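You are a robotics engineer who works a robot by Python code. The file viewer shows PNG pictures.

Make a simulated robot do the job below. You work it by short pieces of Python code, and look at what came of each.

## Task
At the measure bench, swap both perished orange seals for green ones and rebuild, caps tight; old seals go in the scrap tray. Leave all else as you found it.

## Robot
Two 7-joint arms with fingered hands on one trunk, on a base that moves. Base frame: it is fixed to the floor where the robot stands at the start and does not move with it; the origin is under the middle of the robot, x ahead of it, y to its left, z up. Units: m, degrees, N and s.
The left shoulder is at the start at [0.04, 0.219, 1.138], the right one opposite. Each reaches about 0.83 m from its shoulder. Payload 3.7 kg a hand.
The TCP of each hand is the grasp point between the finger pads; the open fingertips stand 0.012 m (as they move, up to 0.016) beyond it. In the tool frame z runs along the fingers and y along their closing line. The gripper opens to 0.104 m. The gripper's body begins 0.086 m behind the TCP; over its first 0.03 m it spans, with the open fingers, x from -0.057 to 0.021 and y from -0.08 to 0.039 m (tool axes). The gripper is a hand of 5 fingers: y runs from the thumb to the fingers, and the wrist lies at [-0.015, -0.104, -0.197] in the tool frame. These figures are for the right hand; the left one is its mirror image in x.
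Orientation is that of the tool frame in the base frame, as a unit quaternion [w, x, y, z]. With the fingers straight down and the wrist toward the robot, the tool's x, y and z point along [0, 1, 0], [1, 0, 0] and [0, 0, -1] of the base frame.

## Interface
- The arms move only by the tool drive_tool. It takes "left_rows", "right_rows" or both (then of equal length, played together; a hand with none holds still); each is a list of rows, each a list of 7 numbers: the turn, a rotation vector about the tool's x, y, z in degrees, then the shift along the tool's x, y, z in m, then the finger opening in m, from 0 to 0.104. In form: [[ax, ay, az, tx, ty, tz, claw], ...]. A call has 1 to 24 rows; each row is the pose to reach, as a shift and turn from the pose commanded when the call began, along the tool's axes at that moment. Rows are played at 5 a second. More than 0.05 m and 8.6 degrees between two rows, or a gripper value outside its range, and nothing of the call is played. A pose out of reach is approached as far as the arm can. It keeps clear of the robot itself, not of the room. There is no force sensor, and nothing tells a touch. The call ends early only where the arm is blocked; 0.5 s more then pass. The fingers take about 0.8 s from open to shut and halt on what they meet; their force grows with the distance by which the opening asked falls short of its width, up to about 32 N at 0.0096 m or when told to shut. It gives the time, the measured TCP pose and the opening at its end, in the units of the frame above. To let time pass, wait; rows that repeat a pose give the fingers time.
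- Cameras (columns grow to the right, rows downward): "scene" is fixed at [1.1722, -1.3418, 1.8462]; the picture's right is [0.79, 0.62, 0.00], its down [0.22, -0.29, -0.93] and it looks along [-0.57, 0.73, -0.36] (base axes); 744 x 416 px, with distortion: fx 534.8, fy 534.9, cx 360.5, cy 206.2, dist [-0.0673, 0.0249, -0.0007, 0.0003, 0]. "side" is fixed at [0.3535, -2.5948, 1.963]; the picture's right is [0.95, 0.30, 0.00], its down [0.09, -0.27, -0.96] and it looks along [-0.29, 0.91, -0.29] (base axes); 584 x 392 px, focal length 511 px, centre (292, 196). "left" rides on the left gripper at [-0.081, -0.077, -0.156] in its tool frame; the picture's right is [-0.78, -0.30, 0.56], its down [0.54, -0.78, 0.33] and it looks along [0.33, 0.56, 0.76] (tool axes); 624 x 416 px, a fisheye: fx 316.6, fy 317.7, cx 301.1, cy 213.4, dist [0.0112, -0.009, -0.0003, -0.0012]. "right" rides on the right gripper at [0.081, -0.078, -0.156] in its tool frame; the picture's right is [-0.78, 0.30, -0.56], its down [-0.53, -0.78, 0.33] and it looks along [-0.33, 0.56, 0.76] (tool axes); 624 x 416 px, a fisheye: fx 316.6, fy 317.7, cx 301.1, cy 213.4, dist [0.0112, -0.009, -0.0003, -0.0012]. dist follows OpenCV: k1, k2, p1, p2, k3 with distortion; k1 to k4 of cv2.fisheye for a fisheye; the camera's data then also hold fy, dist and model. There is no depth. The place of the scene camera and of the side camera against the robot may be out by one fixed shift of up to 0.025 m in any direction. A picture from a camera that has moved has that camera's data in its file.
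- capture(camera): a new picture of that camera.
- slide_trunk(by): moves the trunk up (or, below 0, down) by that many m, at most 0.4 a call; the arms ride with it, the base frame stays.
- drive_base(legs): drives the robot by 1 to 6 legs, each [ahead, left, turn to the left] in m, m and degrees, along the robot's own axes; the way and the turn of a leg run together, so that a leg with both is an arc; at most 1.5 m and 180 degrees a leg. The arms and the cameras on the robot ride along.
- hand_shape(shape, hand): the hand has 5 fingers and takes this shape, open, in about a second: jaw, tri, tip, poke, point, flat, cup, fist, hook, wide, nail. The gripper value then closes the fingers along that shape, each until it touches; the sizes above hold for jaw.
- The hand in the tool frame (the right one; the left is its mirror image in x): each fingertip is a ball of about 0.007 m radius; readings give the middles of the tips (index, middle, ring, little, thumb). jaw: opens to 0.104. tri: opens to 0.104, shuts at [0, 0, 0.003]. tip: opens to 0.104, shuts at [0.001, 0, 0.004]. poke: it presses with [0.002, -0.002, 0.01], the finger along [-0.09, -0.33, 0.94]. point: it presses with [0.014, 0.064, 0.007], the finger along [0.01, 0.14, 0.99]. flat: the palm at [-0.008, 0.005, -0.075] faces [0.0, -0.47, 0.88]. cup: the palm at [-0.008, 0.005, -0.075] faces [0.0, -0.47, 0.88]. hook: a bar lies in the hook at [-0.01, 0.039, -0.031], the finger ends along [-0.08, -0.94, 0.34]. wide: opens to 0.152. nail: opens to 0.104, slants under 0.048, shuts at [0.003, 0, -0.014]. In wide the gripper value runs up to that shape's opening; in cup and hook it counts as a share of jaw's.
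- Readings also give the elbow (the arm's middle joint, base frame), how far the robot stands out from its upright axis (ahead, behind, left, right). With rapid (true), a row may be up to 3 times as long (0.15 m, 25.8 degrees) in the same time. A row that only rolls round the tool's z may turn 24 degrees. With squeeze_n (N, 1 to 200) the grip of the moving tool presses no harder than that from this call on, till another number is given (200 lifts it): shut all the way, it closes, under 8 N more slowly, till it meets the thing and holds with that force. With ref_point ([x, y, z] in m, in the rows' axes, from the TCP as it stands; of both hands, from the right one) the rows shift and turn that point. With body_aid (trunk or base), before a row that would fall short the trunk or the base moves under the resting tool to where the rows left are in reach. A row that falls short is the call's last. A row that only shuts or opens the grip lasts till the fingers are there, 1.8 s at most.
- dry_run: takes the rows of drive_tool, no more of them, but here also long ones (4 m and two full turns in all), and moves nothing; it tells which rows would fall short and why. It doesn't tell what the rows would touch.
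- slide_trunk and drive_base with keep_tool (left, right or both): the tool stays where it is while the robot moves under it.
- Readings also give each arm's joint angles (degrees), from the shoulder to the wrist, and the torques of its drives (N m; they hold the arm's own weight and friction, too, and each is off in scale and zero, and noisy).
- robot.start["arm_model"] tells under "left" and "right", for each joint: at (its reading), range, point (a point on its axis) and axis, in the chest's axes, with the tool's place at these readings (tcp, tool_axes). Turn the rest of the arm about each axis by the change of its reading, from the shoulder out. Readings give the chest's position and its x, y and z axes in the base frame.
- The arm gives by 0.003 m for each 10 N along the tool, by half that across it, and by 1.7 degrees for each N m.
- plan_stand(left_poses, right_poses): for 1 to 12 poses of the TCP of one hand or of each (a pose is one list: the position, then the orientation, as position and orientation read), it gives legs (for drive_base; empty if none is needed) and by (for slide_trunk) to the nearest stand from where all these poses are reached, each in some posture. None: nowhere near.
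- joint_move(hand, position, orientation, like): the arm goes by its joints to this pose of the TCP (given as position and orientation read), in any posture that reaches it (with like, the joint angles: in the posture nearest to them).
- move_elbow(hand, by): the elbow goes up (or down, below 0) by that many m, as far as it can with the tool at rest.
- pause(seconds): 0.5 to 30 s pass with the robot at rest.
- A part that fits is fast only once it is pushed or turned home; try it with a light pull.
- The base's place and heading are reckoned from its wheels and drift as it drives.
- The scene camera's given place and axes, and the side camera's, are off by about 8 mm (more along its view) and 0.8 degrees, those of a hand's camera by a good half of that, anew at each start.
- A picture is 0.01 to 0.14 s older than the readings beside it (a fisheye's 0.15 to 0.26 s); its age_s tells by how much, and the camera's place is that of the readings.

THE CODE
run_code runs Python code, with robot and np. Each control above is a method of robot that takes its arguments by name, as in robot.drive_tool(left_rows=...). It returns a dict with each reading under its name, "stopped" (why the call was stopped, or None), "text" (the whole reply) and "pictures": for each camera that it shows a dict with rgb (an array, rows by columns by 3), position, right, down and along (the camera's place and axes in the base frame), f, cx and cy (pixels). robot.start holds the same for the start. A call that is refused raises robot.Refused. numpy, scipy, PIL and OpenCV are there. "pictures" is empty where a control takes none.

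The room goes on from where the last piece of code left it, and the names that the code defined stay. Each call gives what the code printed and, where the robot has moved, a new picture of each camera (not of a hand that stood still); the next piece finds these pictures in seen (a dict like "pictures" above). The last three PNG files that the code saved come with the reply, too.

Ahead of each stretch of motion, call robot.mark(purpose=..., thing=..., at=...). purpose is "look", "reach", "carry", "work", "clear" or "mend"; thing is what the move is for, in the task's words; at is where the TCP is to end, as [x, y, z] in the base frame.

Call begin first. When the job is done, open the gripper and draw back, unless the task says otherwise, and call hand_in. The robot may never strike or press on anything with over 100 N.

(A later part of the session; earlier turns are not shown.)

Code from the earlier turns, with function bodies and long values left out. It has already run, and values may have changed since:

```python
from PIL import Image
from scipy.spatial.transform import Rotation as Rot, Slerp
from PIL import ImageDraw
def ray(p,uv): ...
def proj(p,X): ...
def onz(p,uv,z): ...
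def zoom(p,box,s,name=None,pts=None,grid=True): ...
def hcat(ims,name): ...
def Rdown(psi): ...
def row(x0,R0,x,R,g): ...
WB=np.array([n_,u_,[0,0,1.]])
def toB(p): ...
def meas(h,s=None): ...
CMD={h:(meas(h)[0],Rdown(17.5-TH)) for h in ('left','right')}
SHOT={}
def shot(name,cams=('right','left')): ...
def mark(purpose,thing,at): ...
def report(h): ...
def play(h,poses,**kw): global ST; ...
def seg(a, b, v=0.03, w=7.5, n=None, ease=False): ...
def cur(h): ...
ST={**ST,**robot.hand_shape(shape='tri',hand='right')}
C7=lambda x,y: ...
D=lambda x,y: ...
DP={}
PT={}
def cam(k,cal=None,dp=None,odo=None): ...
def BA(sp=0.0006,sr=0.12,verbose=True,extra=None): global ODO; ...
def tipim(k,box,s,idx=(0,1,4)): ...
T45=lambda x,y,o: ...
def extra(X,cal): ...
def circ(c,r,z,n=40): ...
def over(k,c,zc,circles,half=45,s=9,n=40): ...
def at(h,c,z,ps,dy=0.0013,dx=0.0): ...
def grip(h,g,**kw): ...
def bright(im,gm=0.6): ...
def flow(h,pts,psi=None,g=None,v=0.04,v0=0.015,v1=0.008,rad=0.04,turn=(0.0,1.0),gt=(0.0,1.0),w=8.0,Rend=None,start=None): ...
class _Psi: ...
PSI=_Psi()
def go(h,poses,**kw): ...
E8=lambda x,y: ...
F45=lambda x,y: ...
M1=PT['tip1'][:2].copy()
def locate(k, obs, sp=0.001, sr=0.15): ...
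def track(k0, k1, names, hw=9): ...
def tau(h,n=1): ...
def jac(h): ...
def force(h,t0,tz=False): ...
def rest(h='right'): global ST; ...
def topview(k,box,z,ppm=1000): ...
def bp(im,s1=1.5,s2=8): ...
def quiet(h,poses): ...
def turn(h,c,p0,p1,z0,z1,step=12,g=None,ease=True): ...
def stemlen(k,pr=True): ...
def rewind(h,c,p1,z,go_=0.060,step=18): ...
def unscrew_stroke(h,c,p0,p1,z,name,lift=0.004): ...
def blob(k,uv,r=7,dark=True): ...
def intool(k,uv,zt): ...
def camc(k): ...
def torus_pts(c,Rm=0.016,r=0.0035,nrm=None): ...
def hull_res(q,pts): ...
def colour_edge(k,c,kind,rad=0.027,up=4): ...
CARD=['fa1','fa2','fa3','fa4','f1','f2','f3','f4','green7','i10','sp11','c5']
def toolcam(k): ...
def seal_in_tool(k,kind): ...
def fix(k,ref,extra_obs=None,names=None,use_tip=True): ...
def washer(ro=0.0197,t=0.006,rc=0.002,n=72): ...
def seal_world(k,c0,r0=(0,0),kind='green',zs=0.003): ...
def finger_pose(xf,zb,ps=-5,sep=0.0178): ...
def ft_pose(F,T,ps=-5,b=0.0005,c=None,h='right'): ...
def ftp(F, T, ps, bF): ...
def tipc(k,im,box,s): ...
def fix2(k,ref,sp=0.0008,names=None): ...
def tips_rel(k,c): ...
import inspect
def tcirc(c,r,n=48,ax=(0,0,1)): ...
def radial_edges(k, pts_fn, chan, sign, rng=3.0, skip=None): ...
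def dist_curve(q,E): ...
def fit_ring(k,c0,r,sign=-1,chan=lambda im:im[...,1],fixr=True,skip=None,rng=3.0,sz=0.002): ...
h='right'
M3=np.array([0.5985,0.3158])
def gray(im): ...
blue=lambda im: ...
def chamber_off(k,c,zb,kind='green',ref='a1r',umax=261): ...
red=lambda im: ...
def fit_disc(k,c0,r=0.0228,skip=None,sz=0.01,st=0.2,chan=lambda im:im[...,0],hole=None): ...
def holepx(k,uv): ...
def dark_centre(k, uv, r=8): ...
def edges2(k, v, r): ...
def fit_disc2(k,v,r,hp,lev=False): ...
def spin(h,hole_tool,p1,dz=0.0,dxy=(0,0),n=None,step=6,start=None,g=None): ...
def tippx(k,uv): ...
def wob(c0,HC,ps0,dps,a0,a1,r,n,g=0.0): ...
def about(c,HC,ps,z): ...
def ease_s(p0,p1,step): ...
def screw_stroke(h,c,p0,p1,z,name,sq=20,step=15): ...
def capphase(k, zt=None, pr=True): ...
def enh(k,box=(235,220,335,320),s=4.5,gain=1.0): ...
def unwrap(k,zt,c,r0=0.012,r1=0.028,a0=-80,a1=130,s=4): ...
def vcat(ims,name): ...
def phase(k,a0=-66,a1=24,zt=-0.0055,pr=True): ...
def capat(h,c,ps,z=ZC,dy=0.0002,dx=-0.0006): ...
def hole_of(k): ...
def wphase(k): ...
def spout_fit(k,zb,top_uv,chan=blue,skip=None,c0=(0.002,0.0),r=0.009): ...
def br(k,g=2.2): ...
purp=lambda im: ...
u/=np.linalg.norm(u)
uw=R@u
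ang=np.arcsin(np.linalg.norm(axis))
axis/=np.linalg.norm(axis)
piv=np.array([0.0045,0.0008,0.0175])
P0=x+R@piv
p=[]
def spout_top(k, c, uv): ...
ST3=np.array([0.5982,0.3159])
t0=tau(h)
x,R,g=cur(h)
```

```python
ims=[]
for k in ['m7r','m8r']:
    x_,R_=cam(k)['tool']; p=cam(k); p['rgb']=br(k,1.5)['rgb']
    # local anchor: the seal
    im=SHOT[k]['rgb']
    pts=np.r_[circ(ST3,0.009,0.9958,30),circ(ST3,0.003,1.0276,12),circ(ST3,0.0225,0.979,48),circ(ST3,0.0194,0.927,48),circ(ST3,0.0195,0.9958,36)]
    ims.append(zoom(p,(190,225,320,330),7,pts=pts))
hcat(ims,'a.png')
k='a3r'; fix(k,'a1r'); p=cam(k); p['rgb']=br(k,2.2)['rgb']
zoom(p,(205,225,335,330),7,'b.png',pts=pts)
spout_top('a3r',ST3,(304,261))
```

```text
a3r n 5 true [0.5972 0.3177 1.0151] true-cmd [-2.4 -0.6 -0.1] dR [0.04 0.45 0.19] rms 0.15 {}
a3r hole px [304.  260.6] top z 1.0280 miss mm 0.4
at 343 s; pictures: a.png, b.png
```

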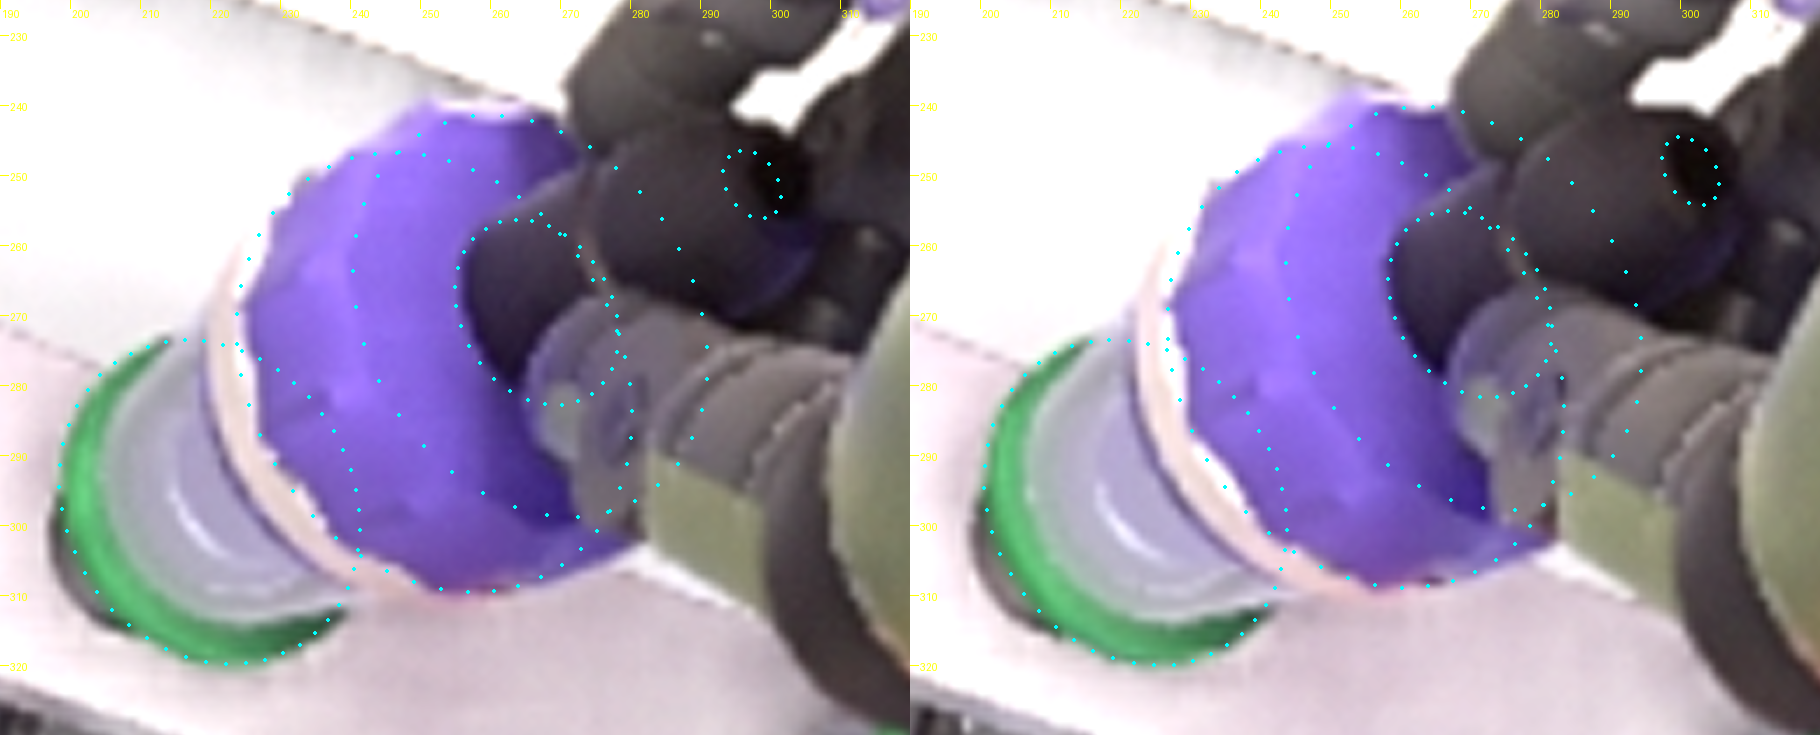

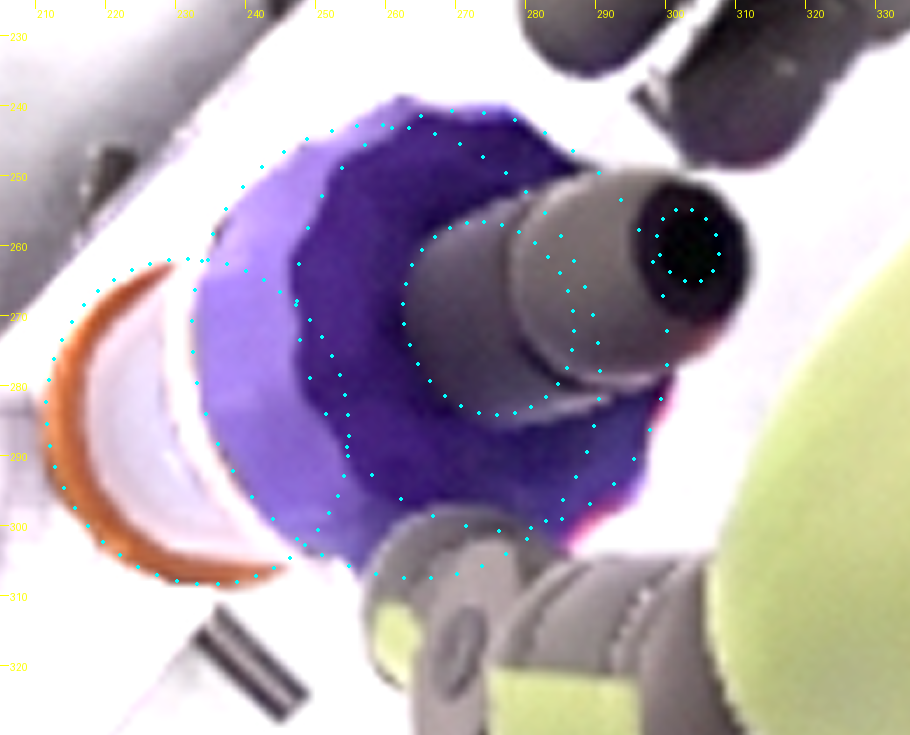

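```python
x,R,g=cur(h)
play(h,seg((x,R,g),(x+[-0.0003,0,-0.005],R,g),n=3))
shot('m9',['right']); x_,R_=fix2('m9r','a1r'); zt=spout_top('m9r',ST3,(303,249)); print('force',force(h,t0))
zn=meas(h)[0][2]
x,R,g=cur(h)
play(h,seg((x,R,g),(np.array([x[0]+0.0005,x[1],zn+0.0045]),R,g),n=5))
rest(); shot('m10',['right']); x_,R_=fix2('m10r','a1r'); zt=spout_top('m10r',ST3,(302,250)); print('force',force(h,t0))
ims=[]
for k in ['m9r','m10r']:
    p=cam(k); p['rgb']=br(k,1.5)['rgb']; ims.append(zoom(p,(190,225,320,330),7,pts=pts))
hcat(ims,'a.png')
```

```text
right t 344.1 stopped None meas [0.5911 0.3143 1.0146] psi -9.8 d(mm) [-1.9  0.3 13.4] dR [ 0.16 -1.07  0.07] gap 0.0064
  q [118.4, 34.5, -112.2, 116.8, -120.6, 77.7, -83.4] tau [2.69, -0.11, -1.3, -0.58, 1.57, 0.33, -0.12] chest z 1.1324
m9r 7 true [0.5916 0.3141 1.0148] true-cmd [-1.4  0.1 13.6]
m9r hole px [303.7 249.8] top z 1.0278 miss mm 0.8
force [ 0.13  1.16 16.18]
right t 345.4 stopped None meas [0.5915 0.3157 1.0169] psi -9.6 d(mm) [-2.   1.7 -2.2] dR [0.1  0.38 0.17] gap 0.0049
  q [119.1, 34.5, -111.6, 116.4, -118.3, 77.9, -85.0] tau [13.13, 2.53, 3.89, -3.43, -3.08, 1.39, -0.1] chest z 1.1317
right t 345.9 stopped None meas [0.5915 0.3156 1.017 ] psi -9.6 d(mm) [-2.   1.6 -2.1] dR [0.1  0.38 0.17] gap 0.0048
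  q [119.1, 34.5, -111.6, 116.3, -118.3, 77.9, -85.0] tau [12.92, 2.19, 3.8, -3.28, -3.14, 1.4, -0.06] chest z 1.1318
m10r 7 true [0.5909 0.3151 1.0174] true-cmd [-2.6  1.1 -1.7]
m10r hole px [303.7 249.5] top z 1.0294 miss mm 0.2
force [-1.78  5.24 -4.03]
at 346 s; pictures: scene, side, a.png
```

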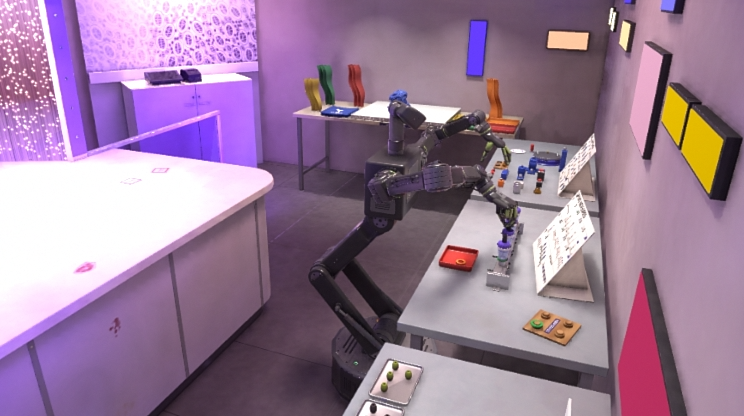

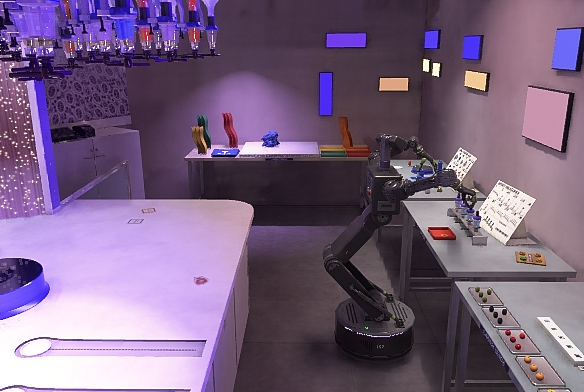

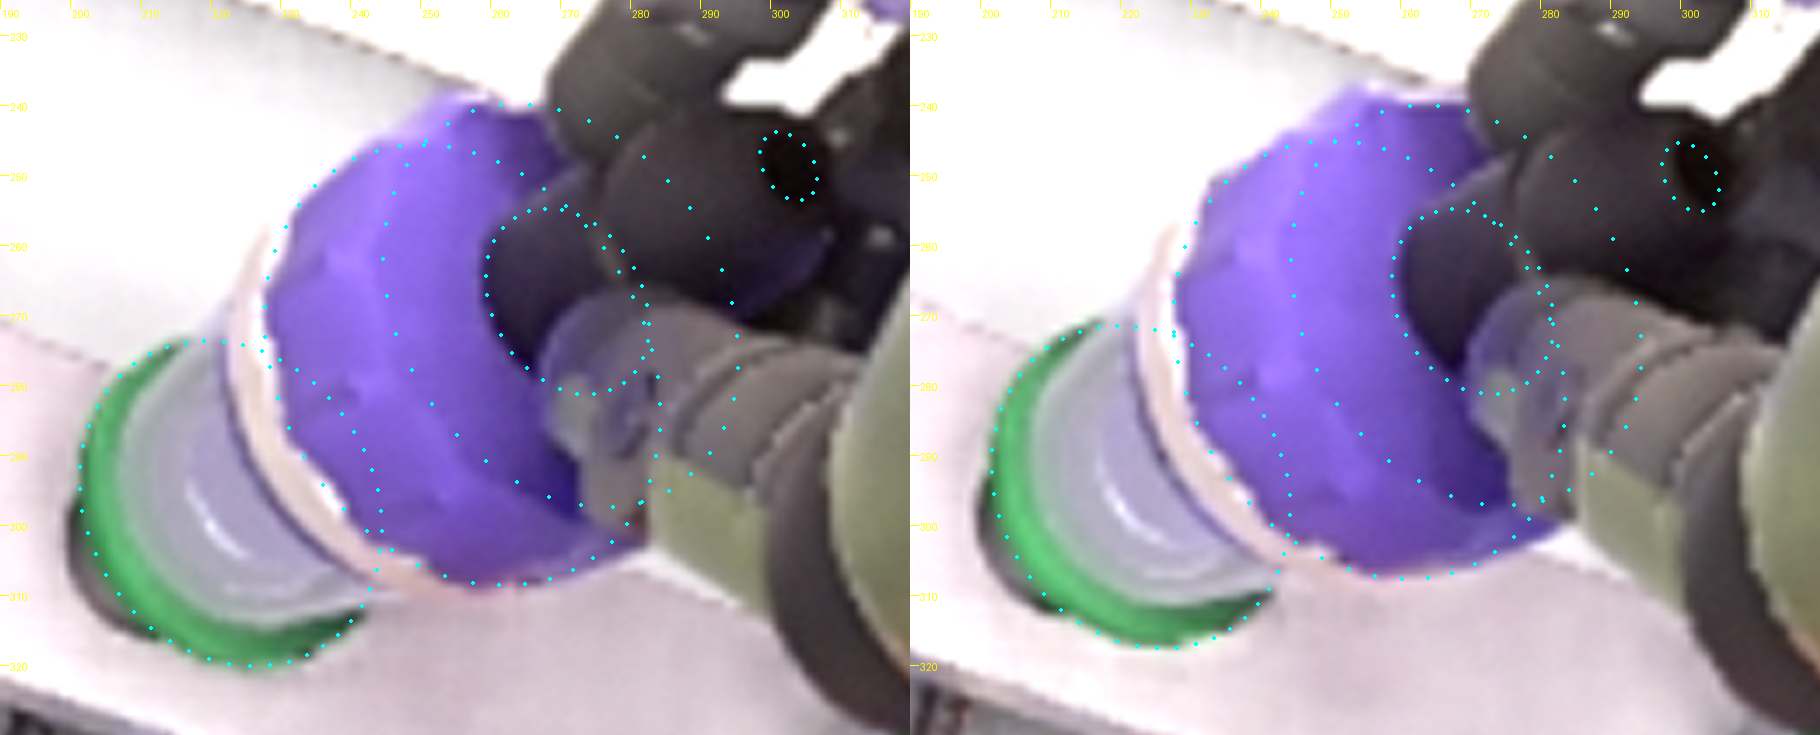

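```python
x,R,g=cur(h)
play(h,seg((x,R,g),(np.array([0.5920,0.3158,1.0150]),R,g),n=2),squeeze_n=12)
rest(); shot('m11',['right']); x_,R_=fix2('m11r','a1r'); zt=spout_top('m11r',ST3,(302,250)); print('force',force(h,t0))
p=cam('m11r'); p['rgb']=br('m11r',1.5)['rgb']; zoom(p,(190,225,320,330),8,'a.png',pts=pts)
```

```text
right t 346.7 stopped None meas [0.591  0.3155 1.0166] psi -9.9 d(mm) [-1.  -0.3  1.6] dR [ 0.25 -0.09 -0.04] gap 0.0046
  q [118.9, 34.4, -111.6, 116.5, -118.7, 78.2, -84.3] tau [10.89, 0.26, 3.17, -1.99, -1.53, 0.51, -0.04] chest z 1.1319
right t 347.2 stopped None meas [0.5911 0.3156 1.0169] psi -9.9 d(mm) [-0.9 -0.2  1.9] dR [ 0.21 -0.24 -0.04] gap 0.0045
  q [119.0, 34.4, -111.6, 116.6, -118.8, 78.2, -84.3] tau [10.63, 0.6, 3.1, -2.09, -1.68, 0.56, -0.01] chest z 1.1318
m11r 8 true [0.5906 0.3148 1.0158] true-cmd [-1.4 -1.   0.8]
m11r hole px [302.4 246.9] top z 1.0280 miss mm 0.9
force [-0.51  1.71  1.  ]
at 347 s; pictures: scene, side, a.png
```

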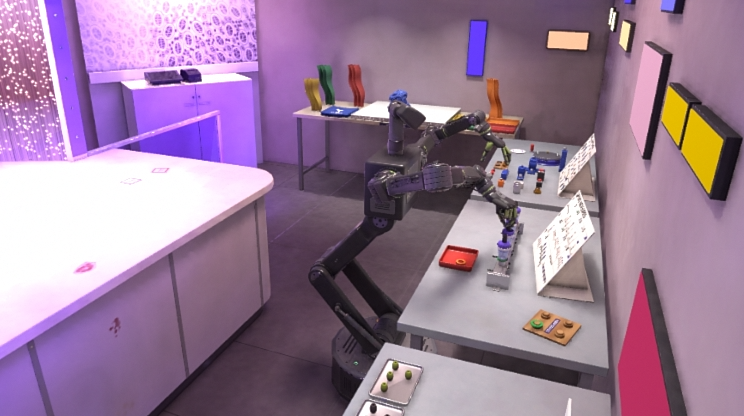

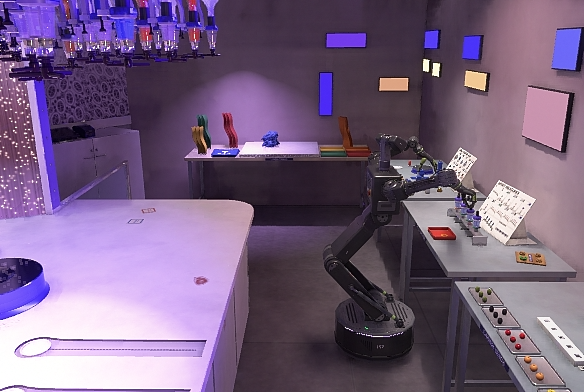

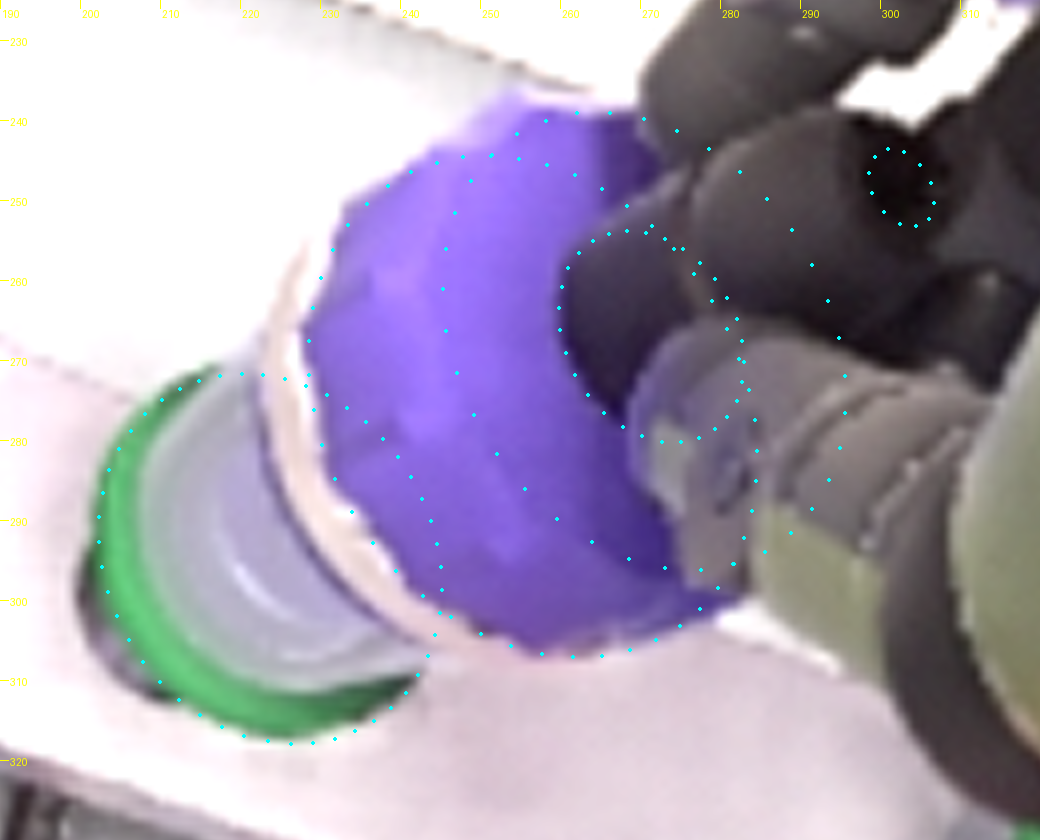

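```python
ps=toB(robot.capture(camera='scene')['pictures']['scene'])
ctr=WB@np.array([-0.0574,0.4446,0]); print('base centre',ctr)
for uv in [(270,297),(205,345),(120,415)]:
    X=onz(ps,uv,0.0); print(uv,X.round(2),'dist',np.linalg.norm((X-ctr)[:2]).round(2))
Image.fromarray(ps['rgb']).resize((1488,832),Image.BICUBIC).save('b.png')
base=toolcam('m3r'); ims=[]
for psi in (-20,-45,-65,-85):
    Rr=Rdown(psi); xx=np.r_[M1,1.025]; im=Image.fromarray(SHOT['i5r']['rgb']).point(lambda v:v//2); d=ImageDraw.Draw(im)
    for m,X in PT.items():
        Xt=(X-xx)@Rr
        if (Xt-base['position'])@base['along']<0: continue
        q=proj(base,Xt); d.ellipse([q[0]-2,q[1]-2,q[0]+2,q[1]+2],fill='yellow'); d.text((q[0]+3,q[1]-4),m,fill='yellow')
    d.text((280,400),str(psi),fill='cyan'); ims.append(im)
o=Image.new('RGB',(1248,832))
for i,im in enumerate(ims): o.paste(im,(624*(i%2),416*(i//2)))
o.save('a.png')
```

```text
base centre [0.0813 0.4409 0.    ]
(270, 297) [-0.93  1.04  0.  ] dist 1.17
(205, 345) [-1.01  0.44  0.  ] dist 1.1
(120, 415) [-1.06 -0.18  0.  ] dist 1.3
at 347 s; pictures: b.png, a.png
```

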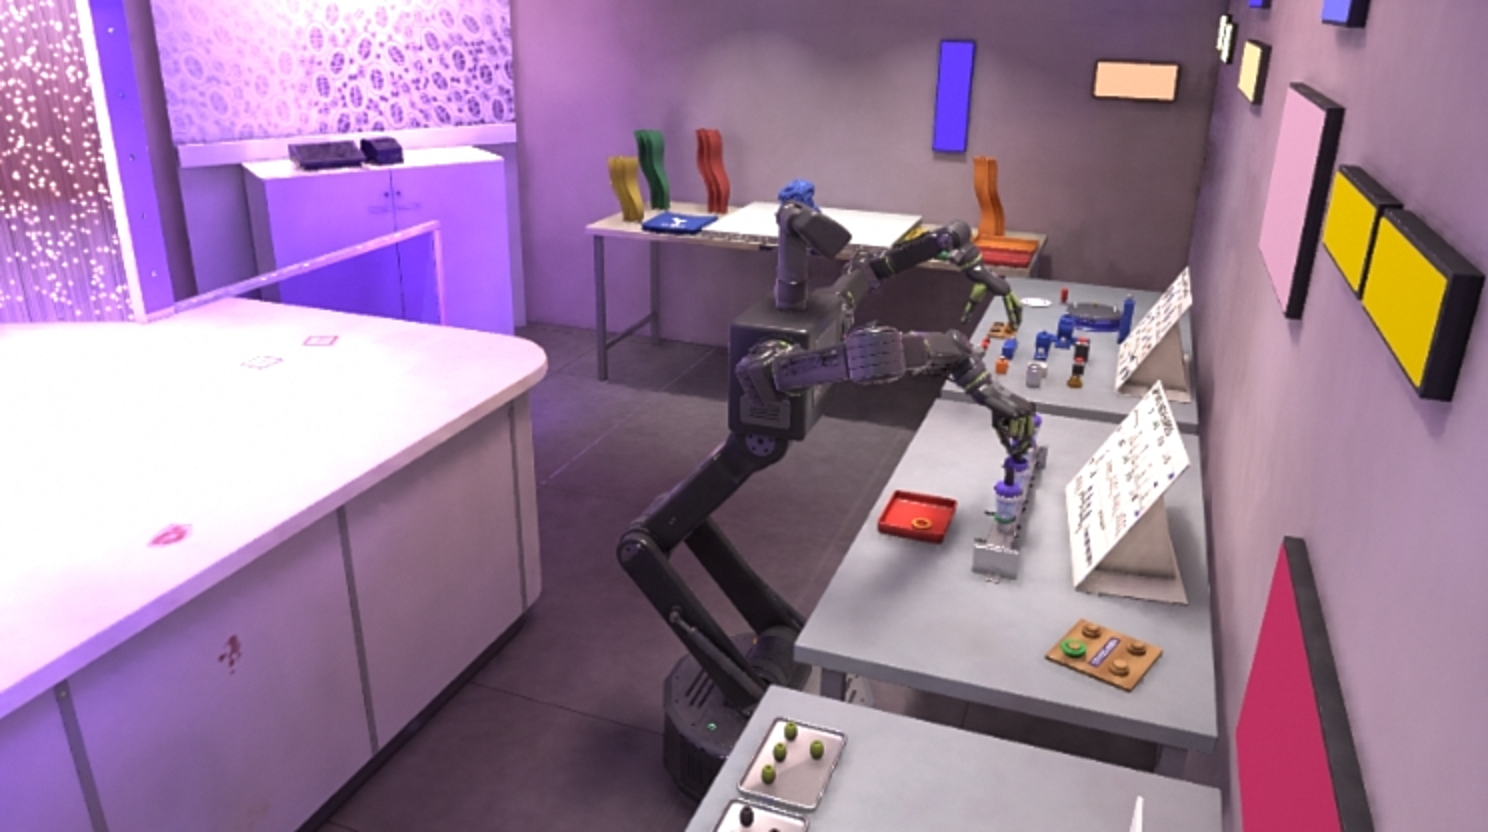

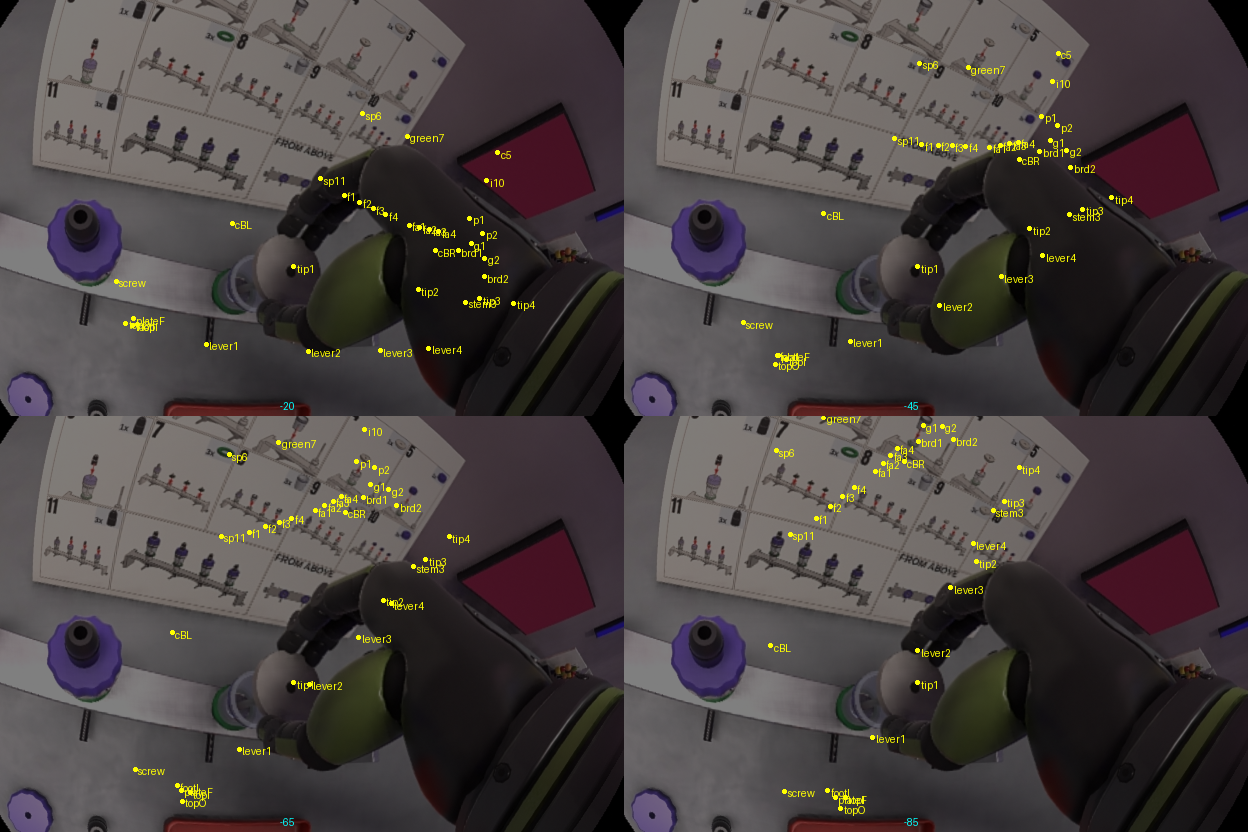

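```python
TH=26.0
Qm=Rot.from_rotvec([0,0,-np.radians(TH)]).as_matrix()
def pre(x,ps): return (ctr*[1,1,0]+Qm@(np.array(x)-ctr*[1,1,0]),Rdown(ps-TH),0.05)
def dry(poses):
    x0,R0=CMD[h]; return robot.dry_run(right_rows=[row(x0,R0,*p) for p in poses])['text'][:600]
m=lambda z,ps:pre(np.r_[M1,z],ps)
print(dry([m(1.07,-10),m(1.07,-55),m(1.016,-55),m(1.06,-55),pre([0.475,0.46,0.96],-55),pre([0.475,0.46,0.87],-55),m(1.05,-80),m(0.99,-107),m(0.99,-20),m(0.99,71),m(1.05,0),pre([0.475,0.54,0.862],-55)]))
print(dry([m(1.07,-10),m(1.07,-55),m(0.96,-55),m(1.06,-55),pre([0.475,0.62,0.96],-55),pre([0.475,0.62,0.88],-55),m(1.05,-55),m(0.933,-55),m(1.05,-55),pre([0.45,0.40,1.0],-55),pre([0.44,0.31,0.868],-55),pre([0.45,0.3,0.98],-55),pre([0.55,0.05,1.0],-55),pre([0.7438,-0.1007,0.92],-55),pre([0.7438,-0.1007,0.872],-55)]))
```

```text
every row is in reach
right fingertips at the last pose, as now bent (base frame): [[0.363, 0.475, 0.857], [0.338, 0.483, 0.863], [0.323, 0.478, 0.928], [0.312, 0.473, 0.933], [0.344, 0.492, 0.86]]
right hand would fall short: row 11, 12, 13, 14 (row 11: joint 4 at its end (1 is at the shoulder); short by 0.066 m and 0.0 degrees; another posture of the arm reaches the last pose; with body_aid the robot looks for a place from which the rows are in reach)
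right fingertips at the last pose, as now bent (base frame): [[0.537, -0.198, 0.867], [0.511, -0.19, 0.873], [0.496, -0.195, 0.938], [0.485, -0.2, 0.943], [0.518, -0.181, 0.87]]
at 347 s; pictures: scene, side
```

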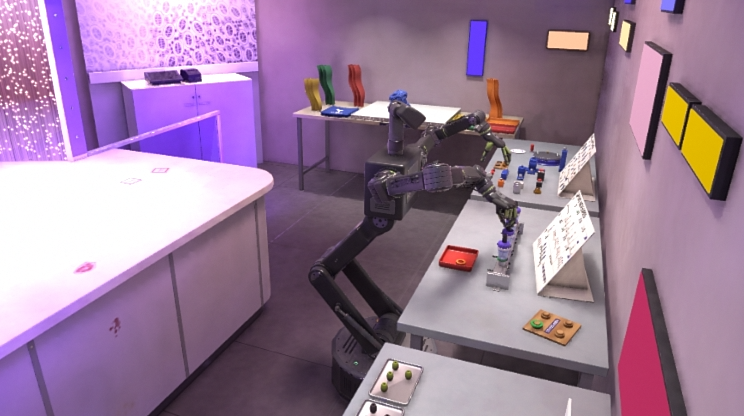

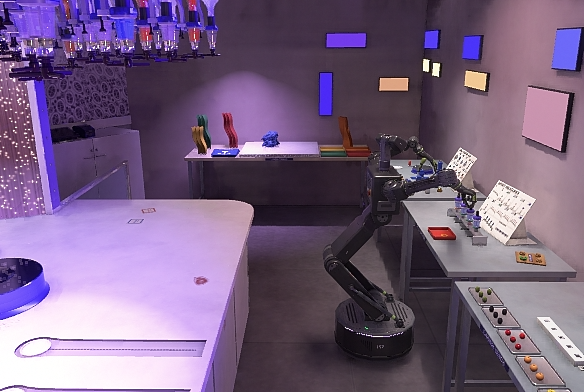

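```python
print(dry([m(1.07,-10),m(1.07,-55),m(0.933,-55),m(1.05,-55),pre([0.50,0.45,1.03],-80),pre([0.46,0.36,0.96],-110),pre([0.45,0.31,0.92],-118),pre([0.45,0.31,0.868],-118),pre([0.45,0.31,0.95],-118),pre([0.50,0.2,1.05],-105),pre([0.6,0.05,1.03],-85),pre([0.7438,-0.1007,0.92],-70),pre([0.7438,-0.1007,0.872],-70),pre([0.7438,-0.1007,0.95],-70),pre([0.62,0.15,1.09],-65),pre([0.6,0.35,1.09],-60),m(1.05,-55),m(0.933,-55)]))
```

```text
right hand would fall short: row 10, 11, 12, 13, 14, 15, 16 (row 10: joint 3, 6 at its end (1 is at the shoulder); short by 0.04 m and 3.0 degrees; another posture of the arm reaches the last pose; with body_aid the robot looks for a place from which the rows are in reach)
right fingertips at the last pose, as now bent (base frame): [[0.495, 0.472, 0.928], [0.469, 0.481, 0.934], [0.454, 0.476, 0.999], [0.443, 0.471, 1.004], [0.476, 0.49, 0.931]]
at 347 s; pictures: scene, side
```

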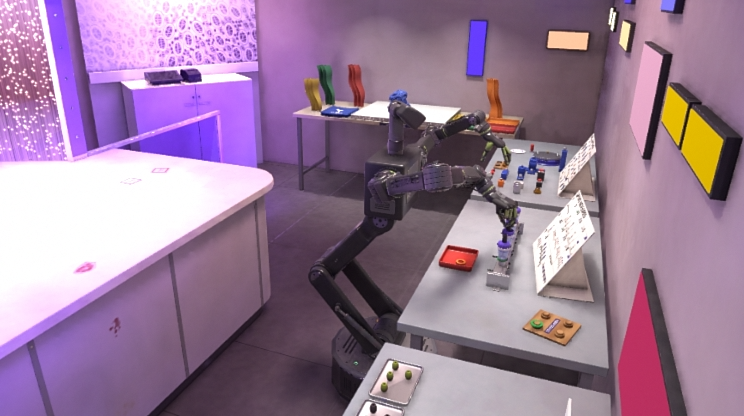

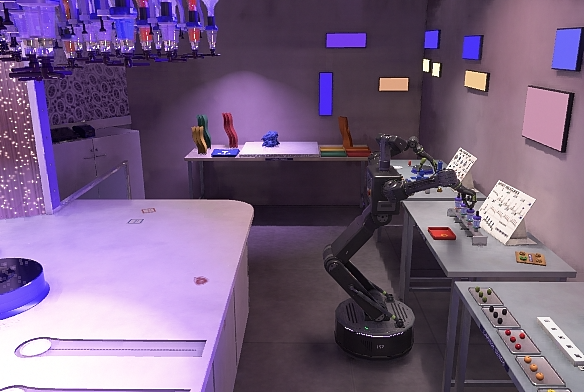

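```python
def mk(da,db,th):
    Q=Rot.from_rotvec([0,0,-np.radians(th)]).as_matrix(); c0=ctr*[1,1,0]
    return lambda x,ps:(c0+Q@(np.array(x)-c0-[da,db,0]),Rdown(ps-th),0.05)
def dr(poses):
    t=dry(poses); return 'ok' if 'every row' in t else t.split('short:')[1].split('; another')[0].split('; with')[0][:110]
for da,db,th in [(0,0,18),(-0.03,0,18),(-0.03,0,22),(-0.05,0,24),(-0.03,0.03,18),(0,0.04,14),(-0.02,0.02,12)]:
    f=mk(da,db,th); m=lambda z,ps:f(np.r_[M1,z],ps); st=[m(1.07,-10+th-26 if 0 else th-15)]
    lo=min([p for p in range(-150,-60,5) if dr(st+[m(1.05,-55),m(0.99,p)])=='ok'] or [0])
    hi=max([p for p in range(30,85,5) if dr(st+[m(1.05,-55),m(0.99,lo),m(0.99,-20),m(0.99,p)])=='ok'] or [0])
    print((da,db,th),'range',lo,hi,hi-lo)
    for pt in (-60,-80,-100):
        ch=st+[m(1.07,-55),m(0.933,-55),m(1.05,-55),f([0.50,0.45,1.03],(pt-55)/2),f([0.455,0.31,0.93],pt),f([0.455,0.31,0.868],pt),f([0.455,0.31,0.93],pt),f([0.52,0.15,0.99],(pt-50)/2),f([0.62,0.02,0.98],-50),f([0.7438,-0.1007,0.92],-50),f([0.7438,-0.1007,0.872],-50),f([0.7438,-0.1007,0.95],-50),f([0.62,0.15,1.09],-50),f([0.6,0.35,1.09],-55),m(1.05,-55),m(0.933,-55)]
        print('    tray psi',pt,dr(ch))
```

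```text
(0, 0, 18) range -105 70 175
    tray psi -60 ok
    tray psi -80 ok
    tray psi -100 ok
(-0.03, 0, 18) range -95 65 160
    tray psi -60 ok
    tray psi -80 ok
    tray psi -100 ok
(-0.03, 0, 22) range -100 65 165
    tray psi -60 ok
    tray psi -80 ok
    tray psi -100 ok
(-0.05, 0, 24) range -100 65 165
    tray psi -60 ok
    tray psi -80 ok
    tray psi -100  row 9 (row 9: joint 3, 6 at its end (1 is at the shoulder); short by 0.004 m and 0.0 degrees
(-0.03, 0.03, 18) range -105 65 170
    tray psi -60 ok
    tray psi -80 ok
    tray psi -100 ok
(0, 0.04, 14) range -115 65 180
    tray psi -60 ok
    tray psi -80 ok
    tray psi -100 ok
(-0.02, 0.02, 12) range -90 65 155
    tray psi -60 ok
    tray psi -80 ok
    tray psi -100 ok
at 347 s; pictures: scene, side
```

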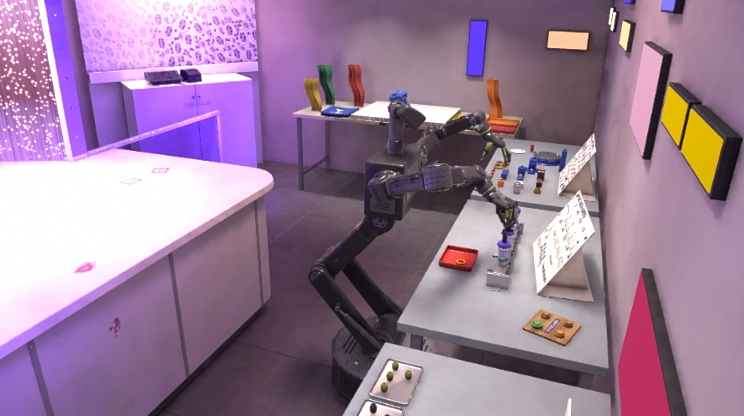

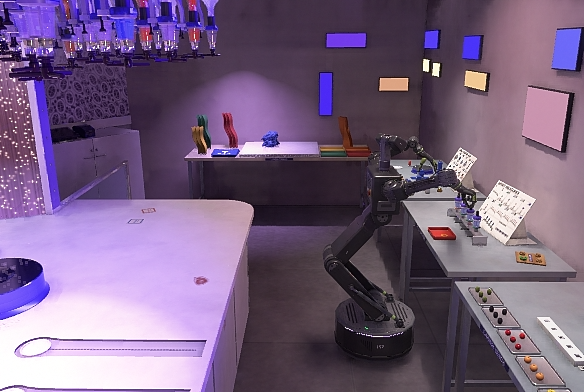

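```python
f=mk(0,0,19); m=lambda z,ps:f(np.r_[M1,z],ps)
x,R,g=cur(h)
mark('clear','black spout',[x[0],x[1],1.075])
grip(h,0.042)
shot('m12',['right'])
# where the hand must be so that the turn leaves it near the way to M1
p=flow(h,[[x[0],x[1],1.055],[0.605,0.345,1.085]],Rend=Rdown(-74),v=0.03,v0=0.008,v1=0.01,rad=0.02,turn=(0.3,1.0))
print(len(p))
if go(h,p):
    shot('m13',['right'])
    x_,R_=fix2('m12r','a1r'); spout_top('m12r',ST3,(303,248))
    p_=cam('m12r'); p_['rgb']=br('m12r',1.5)['rgb']; zoom(p_,(190,225,320,330),8,'a.png',pts=pts)
```

```text
right t 348.7 stopped None meas [0.5926 0.3118 1.0162] psi -9.9 d(mm) [ 0.6 -4.   1.2] dR [ 0.19  0.01 -0.05] gap 0.0431
  q [118.9, 34.3, -111.7, 116.4, -118.7, 78.3, -84.4] tau [11.41, -0.86, 3.91, -1.68, -1.31, 0.18, 0.02] chest z 1.1318
  tips [[0.0092, 0.0278, 0.004], [-0.0086, 0.0276, 0.0032], [-0.0006, -0.0288, 0.0027]]
10
right t 351.2 stopped None meas [0.6051 0.3444 1.0862] psi -74.2 d(mm) [ 0.1 -0.6  1.2] dR [-0.34  0.12 -0.19] gap 0.0422
  q [123.8, 6.5, -113.9, 73.1, -80.7, 108.0, -52.0] tau [12.51, 2.38, 2.47, -2.51, -1.03, 0.58, 0.02] chest z 1.1318
m12r 7 true [0.5914 0.3131 1.0158] true-cmd [-0.6 -2.7  0.8]
m12r hole px [302.8 249. ] top z 1.0291 miss mm 0.8
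at 351 s; pictures: scene, right, side, a.png
```

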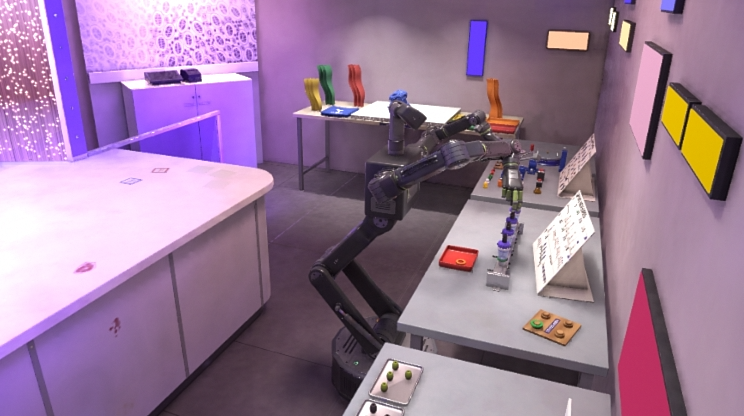

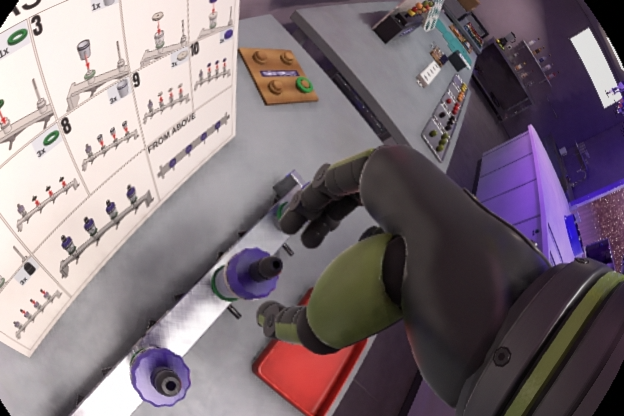

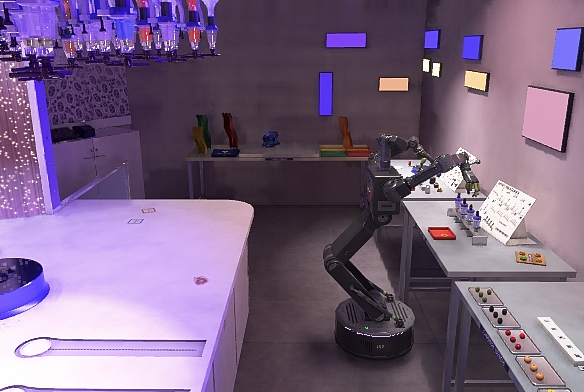

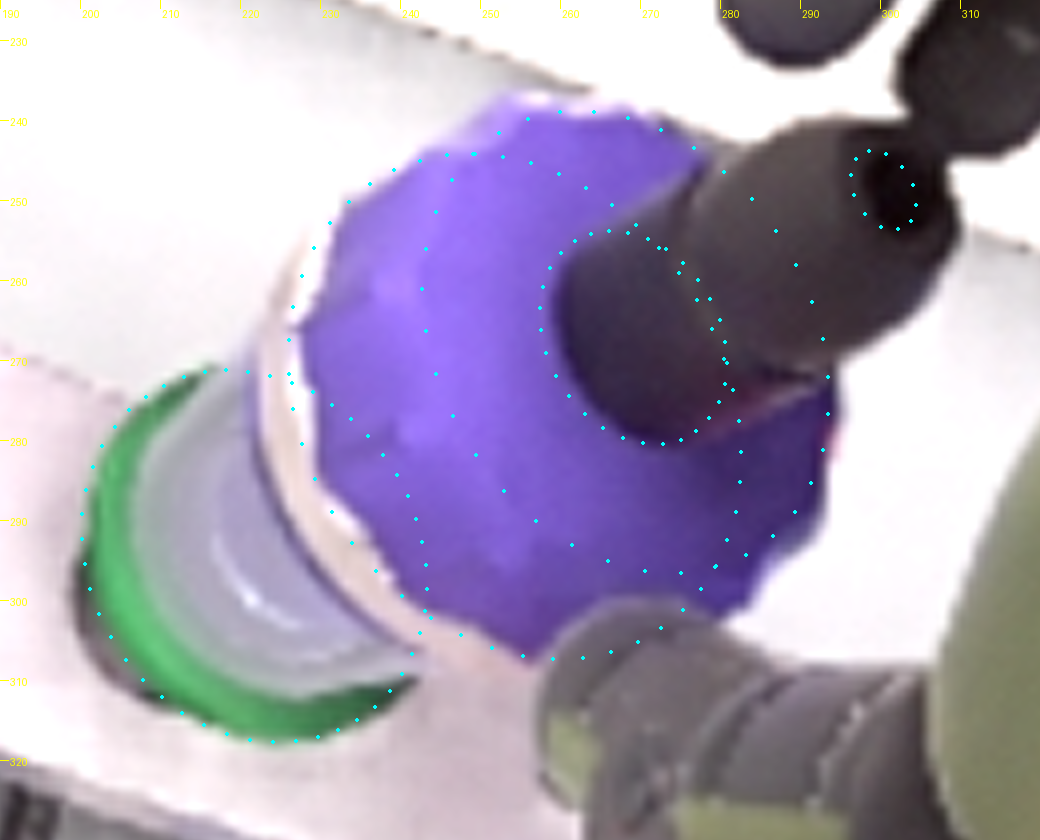

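```python
o0=np.array(ST['robot x, y, heading']); m0=meas(h); ml0=meas('left')
mark('reach','black spout of the other perished measure',[0.608,0.52,1.085])
r=robot.drive_base(legs=[[0,0,19]]); ST={**ST,**r}; print(r['stopped'],ST['robot x, y, heading'],ST['t'])
o1=np.array(ST['robot x, y, heading'])
Q=Rot.from_rotvec([0,0,np.radians(o1[2]-o0[2])]).as_matrix(); c0=WB@np.r_[o0[:2],0]; c1=WB@np.r_[o1[:2],0]
for hh in CMD: CMD[hh]=(c1+Q@(CMD[hh][0]-c0),Q@CMD[hh][1])
report(h); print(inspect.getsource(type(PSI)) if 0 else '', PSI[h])
rest(); shot('n1',['right'])
Image.fromarray(SHOT['n1r']['rgb']).resize((1248,832),Image.BICUBIC).save('a.png')
```

```text
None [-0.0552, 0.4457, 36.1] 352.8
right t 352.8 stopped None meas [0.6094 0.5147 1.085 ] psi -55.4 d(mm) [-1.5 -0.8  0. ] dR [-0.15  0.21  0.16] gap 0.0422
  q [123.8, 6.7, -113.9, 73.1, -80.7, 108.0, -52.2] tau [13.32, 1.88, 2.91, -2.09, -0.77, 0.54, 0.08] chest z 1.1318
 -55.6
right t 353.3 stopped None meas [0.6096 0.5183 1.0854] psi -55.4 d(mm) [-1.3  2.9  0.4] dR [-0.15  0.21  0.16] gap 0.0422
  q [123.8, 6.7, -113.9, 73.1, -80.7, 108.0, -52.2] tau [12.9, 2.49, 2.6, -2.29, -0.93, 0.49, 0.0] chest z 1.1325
at 353 s; pictures: scene, right, left, side, a.png
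```

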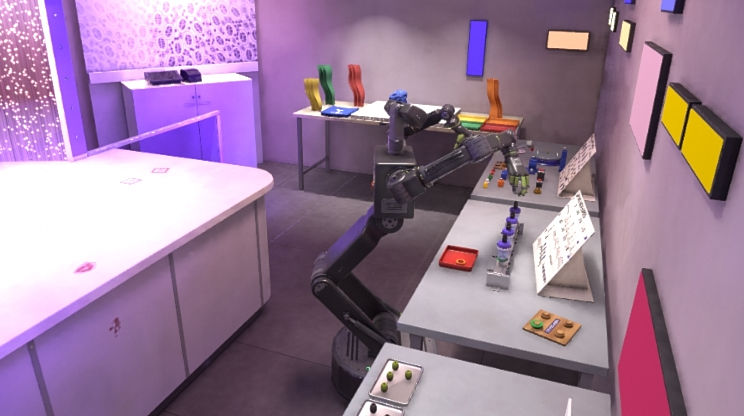

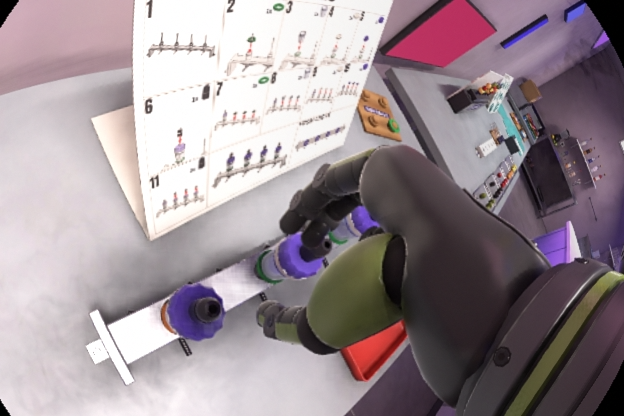

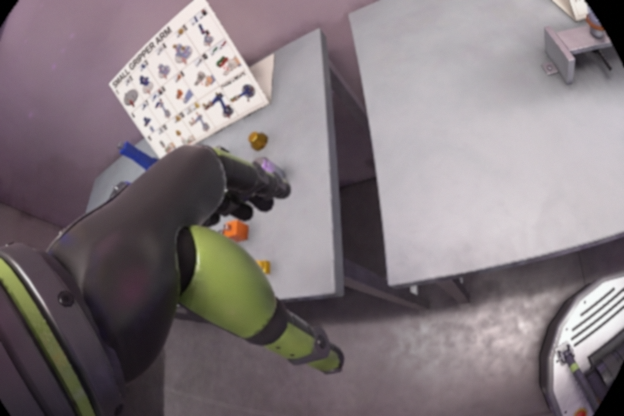

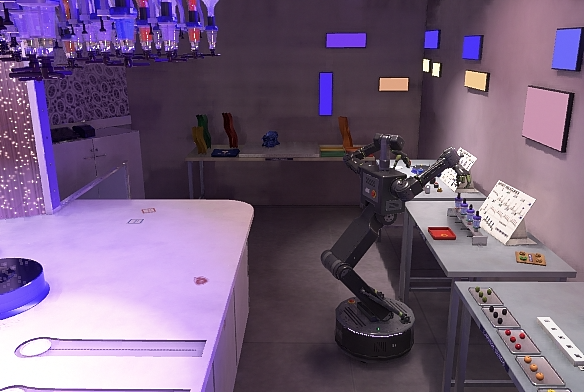

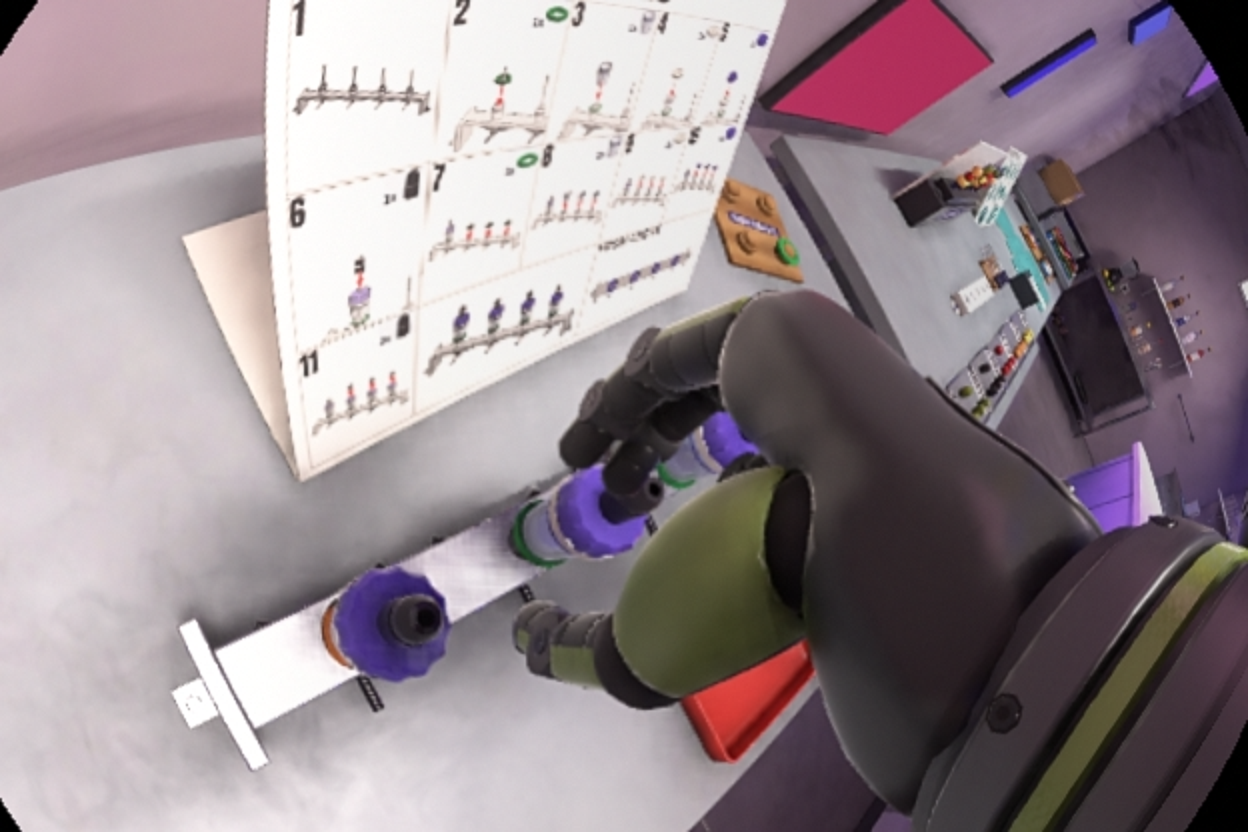

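```python
print(ST['robot x, y, heading'])
k='n1r'; DP[k]=np.zeros(6)
o={'tip1':blob(k,(212,309),r=6),'tip2':np.array([327.5,246.0]),'cBL':np.array([151,240.0])}
print({m:(proj(cam(k),PT[m])-o[m]).round(1) for m in o})
locate(k,o,sp=0.005,sr=0.3)
for it in range(2):
    o2=track('a1r',k,CARD); o2['tip1']=o['tip1']; x_,R_=locate(k,o2,sp=0.006,sr=0.3)
e=proj(cam(k),np.array([PT[m] for m in o2]))-np.array(list(o2.values())); print(dict(zip(o2,e.round(1).tolist())))
print('true',x_,'DP',(DP[k][:3]*1000).round(1),np.degrees(DP[k][3:]).round(2),'true-cmd',((x_-CMD[h][0])*1000).round(1),'dR',np.degrees(Rot.from_matrix(R_@CMD[h][1].T).as_rotvec()).round(2))
zoom(cam(k),(70,0,400,400),2.5,'a.png',pts=np.array([PT[m] for m in PT]))
```

```text
[-0.0552, 0.4457, 36.0]
{'tip1': array([-3. ,  4.2]), 'tip2': array([-2.5,  1. ]), 'cBL': array([-3. ,  3.8])}
{'fa1': [-0.5, -0.1], 'f1': [0.1, 0.3], 'f2': [0.2, -0.0], 'f3': [-0.0, 0.2], 'f4': [0.2, 0.0], 'green7': [-0.1, -0.2], 'sp11': [-0.2, 0.2], 'c5': [0.3, -0.2], 'tip1': [0.0, -0.2]}
true [0.6083 0.5219 1.0854] DP [-1.3  3.6 -0. ] [-0.03  0.13  0.13] true-cmd [-2.6  6.4  0.4] dR [-0.18  0.34  0.29]
at 353 s; pictures: a.png
```

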